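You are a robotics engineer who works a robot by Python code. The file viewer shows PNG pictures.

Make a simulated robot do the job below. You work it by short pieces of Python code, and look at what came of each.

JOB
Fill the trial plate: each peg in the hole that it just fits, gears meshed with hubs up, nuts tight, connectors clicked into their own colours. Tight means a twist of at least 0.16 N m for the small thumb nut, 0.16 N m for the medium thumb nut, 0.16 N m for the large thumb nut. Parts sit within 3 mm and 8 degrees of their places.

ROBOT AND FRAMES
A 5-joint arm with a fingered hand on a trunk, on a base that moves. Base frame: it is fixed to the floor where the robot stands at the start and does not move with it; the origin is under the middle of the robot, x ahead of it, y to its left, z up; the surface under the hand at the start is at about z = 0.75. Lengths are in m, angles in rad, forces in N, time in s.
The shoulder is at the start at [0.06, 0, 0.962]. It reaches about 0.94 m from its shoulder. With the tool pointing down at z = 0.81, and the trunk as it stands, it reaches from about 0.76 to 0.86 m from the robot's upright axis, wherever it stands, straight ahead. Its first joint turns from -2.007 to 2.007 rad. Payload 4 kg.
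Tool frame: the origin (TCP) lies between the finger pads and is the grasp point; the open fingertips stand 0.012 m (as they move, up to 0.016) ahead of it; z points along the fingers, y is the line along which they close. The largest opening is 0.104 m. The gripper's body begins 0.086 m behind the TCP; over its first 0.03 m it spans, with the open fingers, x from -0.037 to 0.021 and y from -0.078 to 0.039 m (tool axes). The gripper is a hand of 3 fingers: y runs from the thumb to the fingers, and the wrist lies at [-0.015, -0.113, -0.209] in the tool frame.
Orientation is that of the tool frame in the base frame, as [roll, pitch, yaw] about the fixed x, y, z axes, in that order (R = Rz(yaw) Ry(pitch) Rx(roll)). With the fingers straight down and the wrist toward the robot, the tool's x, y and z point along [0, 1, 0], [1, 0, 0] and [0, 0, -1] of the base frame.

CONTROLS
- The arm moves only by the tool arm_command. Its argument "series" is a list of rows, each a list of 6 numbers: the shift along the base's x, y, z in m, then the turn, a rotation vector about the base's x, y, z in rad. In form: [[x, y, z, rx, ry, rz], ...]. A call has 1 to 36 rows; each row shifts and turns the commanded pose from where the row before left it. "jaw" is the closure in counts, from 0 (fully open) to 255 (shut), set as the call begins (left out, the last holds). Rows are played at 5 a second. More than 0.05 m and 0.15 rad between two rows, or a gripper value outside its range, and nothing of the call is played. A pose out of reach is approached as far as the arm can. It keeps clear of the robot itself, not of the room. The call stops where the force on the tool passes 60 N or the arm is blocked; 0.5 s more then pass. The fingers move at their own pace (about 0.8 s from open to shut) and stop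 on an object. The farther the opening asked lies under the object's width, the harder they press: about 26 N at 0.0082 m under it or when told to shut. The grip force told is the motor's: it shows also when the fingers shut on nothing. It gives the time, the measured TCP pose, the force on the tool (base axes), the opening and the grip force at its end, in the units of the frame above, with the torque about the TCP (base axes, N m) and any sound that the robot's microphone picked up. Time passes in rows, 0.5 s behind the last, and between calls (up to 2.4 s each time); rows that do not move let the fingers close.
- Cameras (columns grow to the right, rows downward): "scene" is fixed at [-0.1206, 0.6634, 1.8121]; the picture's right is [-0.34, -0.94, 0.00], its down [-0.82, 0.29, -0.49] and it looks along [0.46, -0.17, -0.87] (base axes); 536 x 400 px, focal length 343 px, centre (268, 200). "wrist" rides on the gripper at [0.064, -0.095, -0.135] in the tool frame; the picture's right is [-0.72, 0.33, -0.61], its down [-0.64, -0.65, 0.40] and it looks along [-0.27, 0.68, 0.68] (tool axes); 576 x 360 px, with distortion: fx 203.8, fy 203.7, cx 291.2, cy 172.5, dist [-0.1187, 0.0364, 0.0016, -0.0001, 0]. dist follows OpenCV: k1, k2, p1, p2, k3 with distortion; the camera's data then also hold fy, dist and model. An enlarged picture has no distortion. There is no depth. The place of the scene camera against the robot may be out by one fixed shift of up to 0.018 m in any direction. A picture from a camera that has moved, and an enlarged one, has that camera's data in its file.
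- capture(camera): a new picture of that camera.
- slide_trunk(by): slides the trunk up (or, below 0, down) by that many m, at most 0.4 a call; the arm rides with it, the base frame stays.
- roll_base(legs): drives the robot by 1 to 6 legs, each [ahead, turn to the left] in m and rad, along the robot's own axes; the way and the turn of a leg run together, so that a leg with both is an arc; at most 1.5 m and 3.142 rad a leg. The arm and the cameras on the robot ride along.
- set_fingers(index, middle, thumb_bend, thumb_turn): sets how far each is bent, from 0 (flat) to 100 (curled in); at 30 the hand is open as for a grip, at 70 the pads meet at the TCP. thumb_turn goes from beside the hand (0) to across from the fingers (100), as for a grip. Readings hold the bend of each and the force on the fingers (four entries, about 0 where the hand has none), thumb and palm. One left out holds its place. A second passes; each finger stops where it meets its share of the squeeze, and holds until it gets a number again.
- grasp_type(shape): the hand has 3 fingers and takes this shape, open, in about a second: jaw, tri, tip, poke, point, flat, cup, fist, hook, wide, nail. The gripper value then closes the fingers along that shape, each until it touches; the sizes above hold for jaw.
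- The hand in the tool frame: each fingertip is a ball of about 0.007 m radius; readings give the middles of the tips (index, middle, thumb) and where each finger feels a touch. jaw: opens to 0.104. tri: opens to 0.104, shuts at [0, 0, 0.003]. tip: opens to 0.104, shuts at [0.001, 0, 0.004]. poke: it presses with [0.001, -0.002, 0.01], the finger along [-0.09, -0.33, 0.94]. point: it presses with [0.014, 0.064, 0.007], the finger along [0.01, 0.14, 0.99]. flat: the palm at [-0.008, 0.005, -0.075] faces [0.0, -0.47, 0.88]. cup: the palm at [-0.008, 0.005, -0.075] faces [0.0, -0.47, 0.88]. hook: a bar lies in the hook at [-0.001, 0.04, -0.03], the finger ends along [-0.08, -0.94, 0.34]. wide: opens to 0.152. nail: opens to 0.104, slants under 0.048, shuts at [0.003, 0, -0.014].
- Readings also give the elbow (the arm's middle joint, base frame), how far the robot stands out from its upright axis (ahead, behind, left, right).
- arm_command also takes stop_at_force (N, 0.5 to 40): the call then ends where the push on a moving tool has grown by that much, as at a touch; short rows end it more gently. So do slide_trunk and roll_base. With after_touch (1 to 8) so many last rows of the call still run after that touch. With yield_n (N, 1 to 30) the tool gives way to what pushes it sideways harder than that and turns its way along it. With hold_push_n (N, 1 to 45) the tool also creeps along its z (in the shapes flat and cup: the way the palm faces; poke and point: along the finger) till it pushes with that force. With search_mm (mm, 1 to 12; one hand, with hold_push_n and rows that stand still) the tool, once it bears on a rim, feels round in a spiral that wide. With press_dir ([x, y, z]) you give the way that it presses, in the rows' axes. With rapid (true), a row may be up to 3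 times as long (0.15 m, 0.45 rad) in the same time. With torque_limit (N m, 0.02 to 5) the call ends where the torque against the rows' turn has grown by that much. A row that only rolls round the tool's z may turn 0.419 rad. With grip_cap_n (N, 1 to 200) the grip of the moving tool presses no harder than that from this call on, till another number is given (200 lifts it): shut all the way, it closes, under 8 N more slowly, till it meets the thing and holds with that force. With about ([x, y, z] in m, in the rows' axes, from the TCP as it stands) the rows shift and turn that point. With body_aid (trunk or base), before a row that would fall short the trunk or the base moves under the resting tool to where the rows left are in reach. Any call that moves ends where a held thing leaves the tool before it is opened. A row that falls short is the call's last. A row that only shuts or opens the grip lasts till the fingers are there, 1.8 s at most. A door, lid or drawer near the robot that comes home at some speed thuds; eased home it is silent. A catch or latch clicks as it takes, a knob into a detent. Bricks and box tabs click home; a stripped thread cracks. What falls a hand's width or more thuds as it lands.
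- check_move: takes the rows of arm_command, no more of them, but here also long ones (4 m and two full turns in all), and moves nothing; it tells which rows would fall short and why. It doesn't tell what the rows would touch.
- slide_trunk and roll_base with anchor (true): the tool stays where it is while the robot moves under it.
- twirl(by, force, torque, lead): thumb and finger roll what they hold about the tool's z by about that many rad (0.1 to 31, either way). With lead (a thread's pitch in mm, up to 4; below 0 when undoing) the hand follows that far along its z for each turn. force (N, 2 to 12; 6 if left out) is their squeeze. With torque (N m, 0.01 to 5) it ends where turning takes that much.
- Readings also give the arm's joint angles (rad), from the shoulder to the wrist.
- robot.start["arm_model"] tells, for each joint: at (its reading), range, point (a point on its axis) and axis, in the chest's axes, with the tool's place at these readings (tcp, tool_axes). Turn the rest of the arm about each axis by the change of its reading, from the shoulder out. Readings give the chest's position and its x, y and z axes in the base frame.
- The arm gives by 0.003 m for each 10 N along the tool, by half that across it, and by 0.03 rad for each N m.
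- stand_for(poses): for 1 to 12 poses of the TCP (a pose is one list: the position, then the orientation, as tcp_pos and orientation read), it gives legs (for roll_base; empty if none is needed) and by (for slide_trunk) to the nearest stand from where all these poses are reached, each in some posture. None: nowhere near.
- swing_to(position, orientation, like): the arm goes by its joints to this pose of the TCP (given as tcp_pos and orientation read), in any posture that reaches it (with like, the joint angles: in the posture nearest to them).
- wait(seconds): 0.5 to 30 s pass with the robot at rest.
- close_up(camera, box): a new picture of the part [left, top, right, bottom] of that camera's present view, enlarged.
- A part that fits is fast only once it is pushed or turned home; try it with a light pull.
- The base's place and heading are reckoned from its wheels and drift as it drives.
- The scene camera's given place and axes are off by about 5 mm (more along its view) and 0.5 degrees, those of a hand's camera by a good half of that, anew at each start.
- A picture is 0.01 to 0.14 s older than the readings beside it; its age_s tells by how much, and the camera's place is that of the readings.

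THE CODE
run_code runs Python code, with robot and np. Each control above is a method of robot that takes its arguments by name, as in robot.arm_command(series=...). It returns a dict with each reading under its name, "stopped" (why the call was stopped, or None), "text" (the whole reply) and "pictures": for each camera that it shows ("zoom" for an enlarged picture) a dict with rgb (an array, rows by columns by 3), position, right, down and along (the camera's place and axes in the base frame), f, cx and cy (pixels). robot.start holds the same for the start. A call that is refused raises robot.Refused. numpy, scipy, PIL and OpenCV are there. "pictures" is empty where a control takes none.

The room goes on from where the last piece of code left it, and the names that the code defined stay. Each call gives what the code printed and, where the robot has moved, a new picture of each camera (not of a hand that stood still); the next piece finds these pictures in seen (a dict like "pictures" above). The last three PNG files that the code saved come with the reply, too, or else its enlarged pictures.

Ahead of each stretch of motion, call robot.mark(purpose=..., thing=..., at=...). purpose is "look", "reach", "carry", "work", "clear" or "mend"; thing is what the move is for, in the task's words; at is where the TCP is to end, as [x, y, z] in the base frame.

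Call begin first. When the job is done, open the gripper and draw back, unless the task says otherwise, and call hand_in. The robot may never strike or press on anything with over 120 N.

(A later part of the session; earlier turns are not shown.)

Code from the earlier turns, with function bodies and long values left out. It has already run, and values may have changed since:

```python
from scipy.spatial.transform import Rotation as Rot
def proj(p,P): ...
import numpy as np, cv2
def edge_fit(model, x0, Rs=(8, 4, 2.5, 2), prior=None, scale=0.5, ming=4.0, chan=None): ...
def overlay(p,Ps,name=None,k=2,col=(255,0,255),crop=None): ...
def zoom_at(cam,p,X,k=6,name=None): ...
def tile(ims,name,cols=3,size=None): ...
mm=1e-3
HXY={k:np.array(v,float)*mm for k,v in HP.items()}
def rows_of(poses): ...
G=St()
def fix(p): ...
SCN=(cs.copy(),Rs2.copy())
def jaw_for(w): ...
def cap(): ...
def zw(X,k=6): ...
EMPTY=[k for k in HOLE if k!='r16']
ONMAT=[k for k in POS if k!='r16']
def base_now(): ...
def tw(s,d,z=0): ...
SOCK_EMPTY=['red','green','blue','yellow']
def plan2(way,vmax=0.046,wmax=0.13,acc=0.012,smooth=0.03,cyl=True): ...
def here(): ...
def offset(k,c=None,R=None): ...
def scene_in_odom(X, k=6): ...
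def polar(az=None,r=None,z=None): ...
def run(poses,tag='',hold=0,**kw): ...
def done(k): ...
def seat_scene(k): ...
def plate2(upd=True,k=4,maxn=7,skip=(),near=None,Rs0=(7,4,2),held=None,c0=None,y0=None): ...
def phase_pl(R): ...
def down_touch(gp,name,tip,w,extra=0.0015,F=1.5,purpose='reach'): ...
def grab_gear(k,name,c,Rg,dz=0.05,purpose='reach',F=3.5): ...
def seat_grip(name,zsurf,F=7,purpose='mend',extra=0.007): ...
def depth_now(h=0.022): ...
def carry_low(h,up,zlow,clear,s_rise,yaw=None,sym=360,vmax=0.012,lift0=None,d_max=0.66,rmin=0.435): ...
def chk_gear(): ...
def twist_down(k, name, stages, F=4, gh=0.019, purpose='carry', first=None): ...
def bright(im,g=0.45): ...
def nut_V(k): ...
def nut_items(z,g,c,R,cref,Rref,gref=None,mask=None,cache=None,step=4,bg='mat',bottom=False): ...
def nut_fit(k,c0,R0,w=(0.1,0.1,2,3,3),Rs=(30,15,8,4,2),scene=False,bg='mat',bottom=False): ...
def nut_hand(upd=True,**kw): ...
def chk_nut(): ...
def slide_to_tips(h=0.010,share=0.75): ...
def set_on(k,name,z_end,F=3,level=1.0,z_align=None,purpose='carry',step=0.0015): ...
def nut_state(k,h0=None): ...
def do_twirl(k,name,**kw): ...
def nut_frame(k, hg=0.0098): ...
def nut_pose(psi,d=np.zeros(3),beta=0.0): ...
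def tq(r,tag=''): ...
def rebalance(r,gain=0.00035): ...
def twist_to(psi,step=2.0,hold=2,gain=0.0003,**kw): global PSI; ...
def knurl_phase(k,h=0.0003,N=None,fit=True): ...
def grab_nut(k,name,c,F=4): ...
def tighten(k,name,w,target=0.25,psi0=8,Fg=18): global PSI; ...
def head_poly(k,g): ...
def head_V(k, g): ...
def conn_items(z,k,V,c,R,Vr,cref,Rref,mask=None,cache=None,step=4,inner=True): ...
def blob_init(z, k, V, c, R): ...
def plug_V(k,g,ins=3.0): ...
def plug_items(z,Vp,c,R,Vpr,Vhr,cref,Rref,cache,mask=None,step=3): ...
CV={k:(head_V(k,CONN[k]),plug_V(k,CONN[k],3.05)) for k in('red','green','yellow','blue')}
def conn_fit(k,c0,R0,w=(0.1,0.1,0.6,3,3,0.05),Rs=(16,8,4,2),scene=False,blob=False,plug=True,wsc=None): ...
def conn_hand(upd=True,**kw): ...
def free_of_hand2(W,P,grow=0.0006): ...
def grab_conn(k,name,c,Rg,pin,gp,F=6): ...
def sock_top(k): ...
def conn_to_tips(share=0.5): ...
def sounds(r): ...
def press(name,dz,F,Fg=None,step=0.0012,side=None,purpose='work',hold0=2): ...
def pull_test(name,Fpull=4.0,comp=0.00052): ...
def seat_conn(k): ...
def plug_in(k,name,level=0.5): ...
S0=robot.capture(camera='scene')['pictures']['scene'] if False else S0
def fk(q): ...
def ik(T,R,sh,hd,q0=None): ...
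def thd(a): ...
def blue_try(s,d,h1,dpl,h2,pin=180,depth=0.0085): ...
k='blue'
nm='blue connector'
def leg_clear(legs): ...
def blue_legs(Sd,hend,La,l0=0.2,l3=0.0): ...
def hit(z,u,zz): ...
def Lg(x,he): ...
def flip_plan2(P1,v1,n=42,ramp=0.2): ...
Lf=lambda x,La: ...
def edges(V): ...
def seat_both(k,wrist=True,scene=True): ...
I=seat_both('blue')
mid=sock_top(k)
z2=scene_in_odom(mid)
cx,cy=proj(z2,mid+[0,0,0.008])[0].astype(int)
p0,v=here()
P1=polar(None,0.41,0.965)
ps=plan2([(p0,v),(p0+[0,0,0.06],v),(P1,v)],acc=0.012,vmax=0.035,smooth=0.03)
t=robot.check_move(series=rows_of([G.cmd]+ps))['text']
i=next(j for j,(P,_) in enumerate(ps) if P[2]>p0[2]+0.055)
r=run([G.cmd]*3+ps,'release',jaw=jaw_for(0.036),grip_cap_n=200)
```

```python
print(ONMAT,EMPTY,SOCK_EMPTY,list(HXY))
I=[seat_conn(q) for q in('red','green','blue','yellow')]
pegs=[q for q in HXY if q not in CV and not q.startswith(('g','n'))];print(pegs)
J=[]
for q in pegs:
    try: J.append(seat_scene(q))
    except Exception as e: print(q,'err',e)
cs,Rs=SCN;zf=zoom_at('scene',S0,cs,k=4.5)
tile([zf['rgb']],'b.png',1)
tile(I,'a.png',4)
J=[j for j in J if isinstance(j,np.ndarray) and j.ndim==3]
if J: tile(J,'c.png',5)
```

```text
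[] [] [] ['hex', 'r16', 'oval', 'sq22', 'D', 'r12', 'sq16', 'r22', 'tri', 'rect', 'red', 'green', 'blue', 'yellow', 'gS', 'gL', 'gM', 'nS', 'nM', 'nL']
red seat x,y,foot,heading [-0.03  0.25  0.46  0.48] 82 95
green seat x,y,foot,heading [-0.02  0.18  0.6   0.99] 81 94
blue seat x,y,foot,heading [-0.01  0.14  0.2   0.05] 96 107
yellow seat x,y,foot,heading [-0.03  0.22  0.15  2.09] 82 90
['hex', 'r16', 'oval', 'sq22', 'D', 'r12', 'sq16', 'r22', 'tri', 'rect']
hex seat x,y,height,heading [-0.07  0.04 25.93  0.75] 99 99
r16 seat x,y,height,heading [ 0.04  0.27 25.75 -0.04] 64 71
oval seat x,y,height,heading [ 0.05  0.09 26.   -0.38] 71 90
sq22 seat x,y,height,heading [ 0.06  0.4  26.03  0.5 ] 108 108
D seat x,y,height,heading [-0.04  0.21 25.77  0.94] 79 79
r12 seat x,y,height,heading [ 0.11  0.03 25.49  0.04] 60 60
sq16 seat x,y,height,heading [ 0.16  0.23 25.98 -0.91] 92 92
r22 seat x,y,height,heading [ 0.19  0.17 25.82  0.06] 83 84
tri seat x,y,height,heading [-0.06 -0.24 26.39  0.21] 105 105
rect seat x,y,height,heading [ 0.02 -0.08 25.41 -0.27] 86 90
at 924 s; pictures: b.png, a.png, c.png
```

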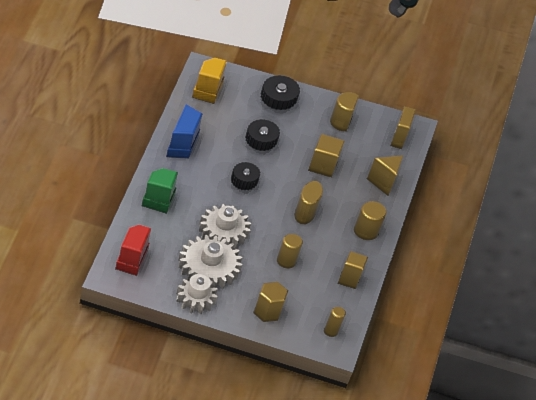

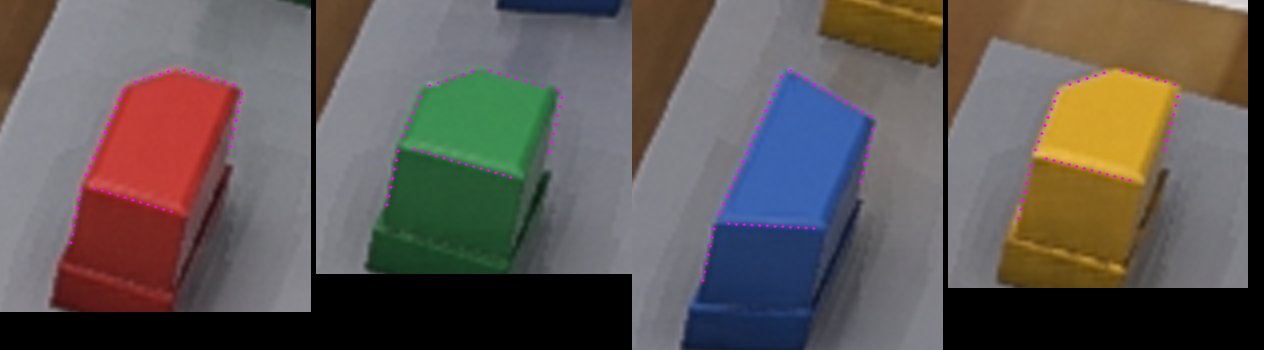

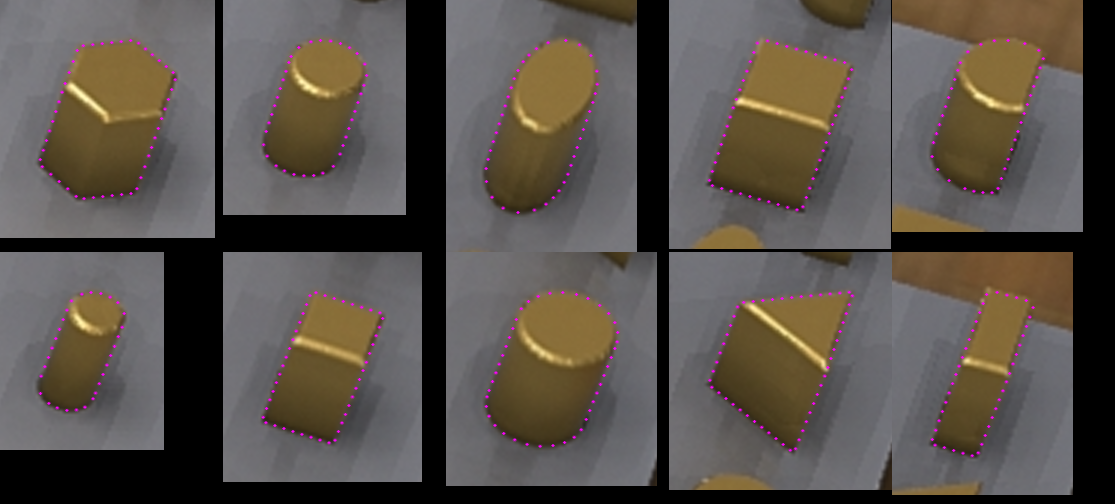

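```python
cap();c,R=G.pl
I=[zw(c+R@np.r_[HXY['gL'],0.01],5)['rgb'],zw(c+R@np.r_[HXY['nM'],0.01],4)['rgb'],zoom_at('scene',S0,cs+Rs@np.r_[HXY['gL'],0.01],k=10)['rgb'],zoom_at('scene',S0,cs+Rs@np.r_[HXY['nM'],0.01],k=10)['rgb']]
tile(I,'a.png',2)
A=robot.start['pictures']['scene']['rgb'];B=robot.capture(camera='scene')['pictures']['scene']['rgb']
D=np.clip(np.abs(A.astype(int)-B.astype(int))*3,0,255).astype(np.uint8)
tile([A,B,D],'b.png',3)
```

```text
at 924 s; pictures: a.png, b.png
```

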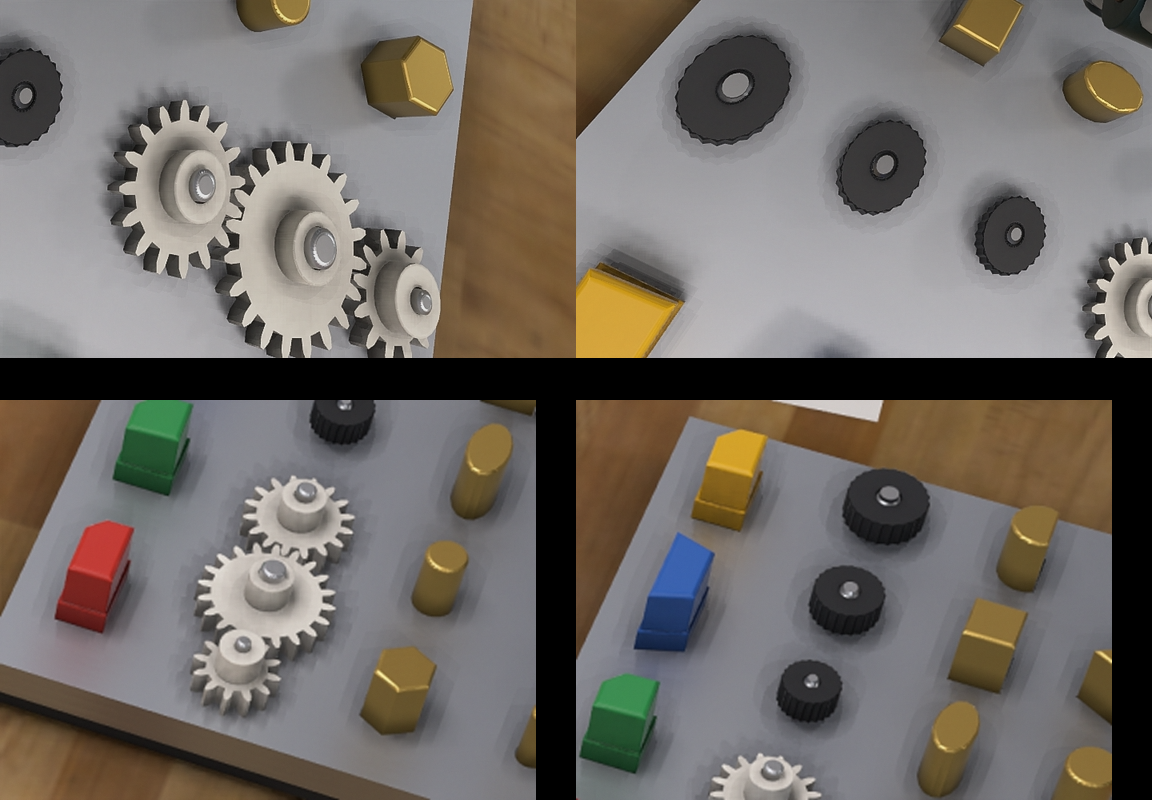

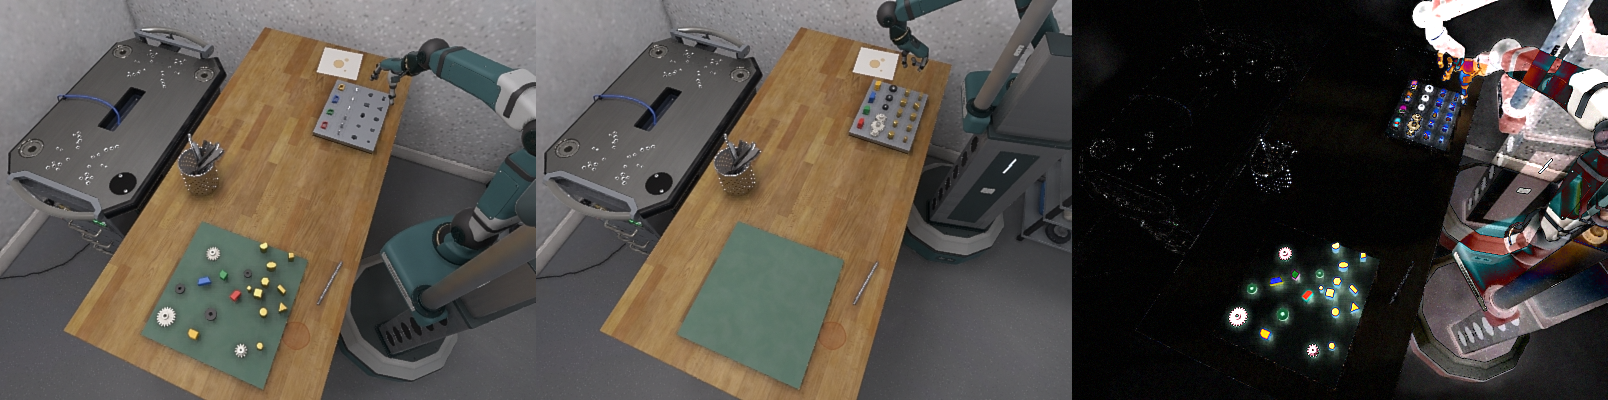

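Request:
hand_in()

```text
Handed in.
```

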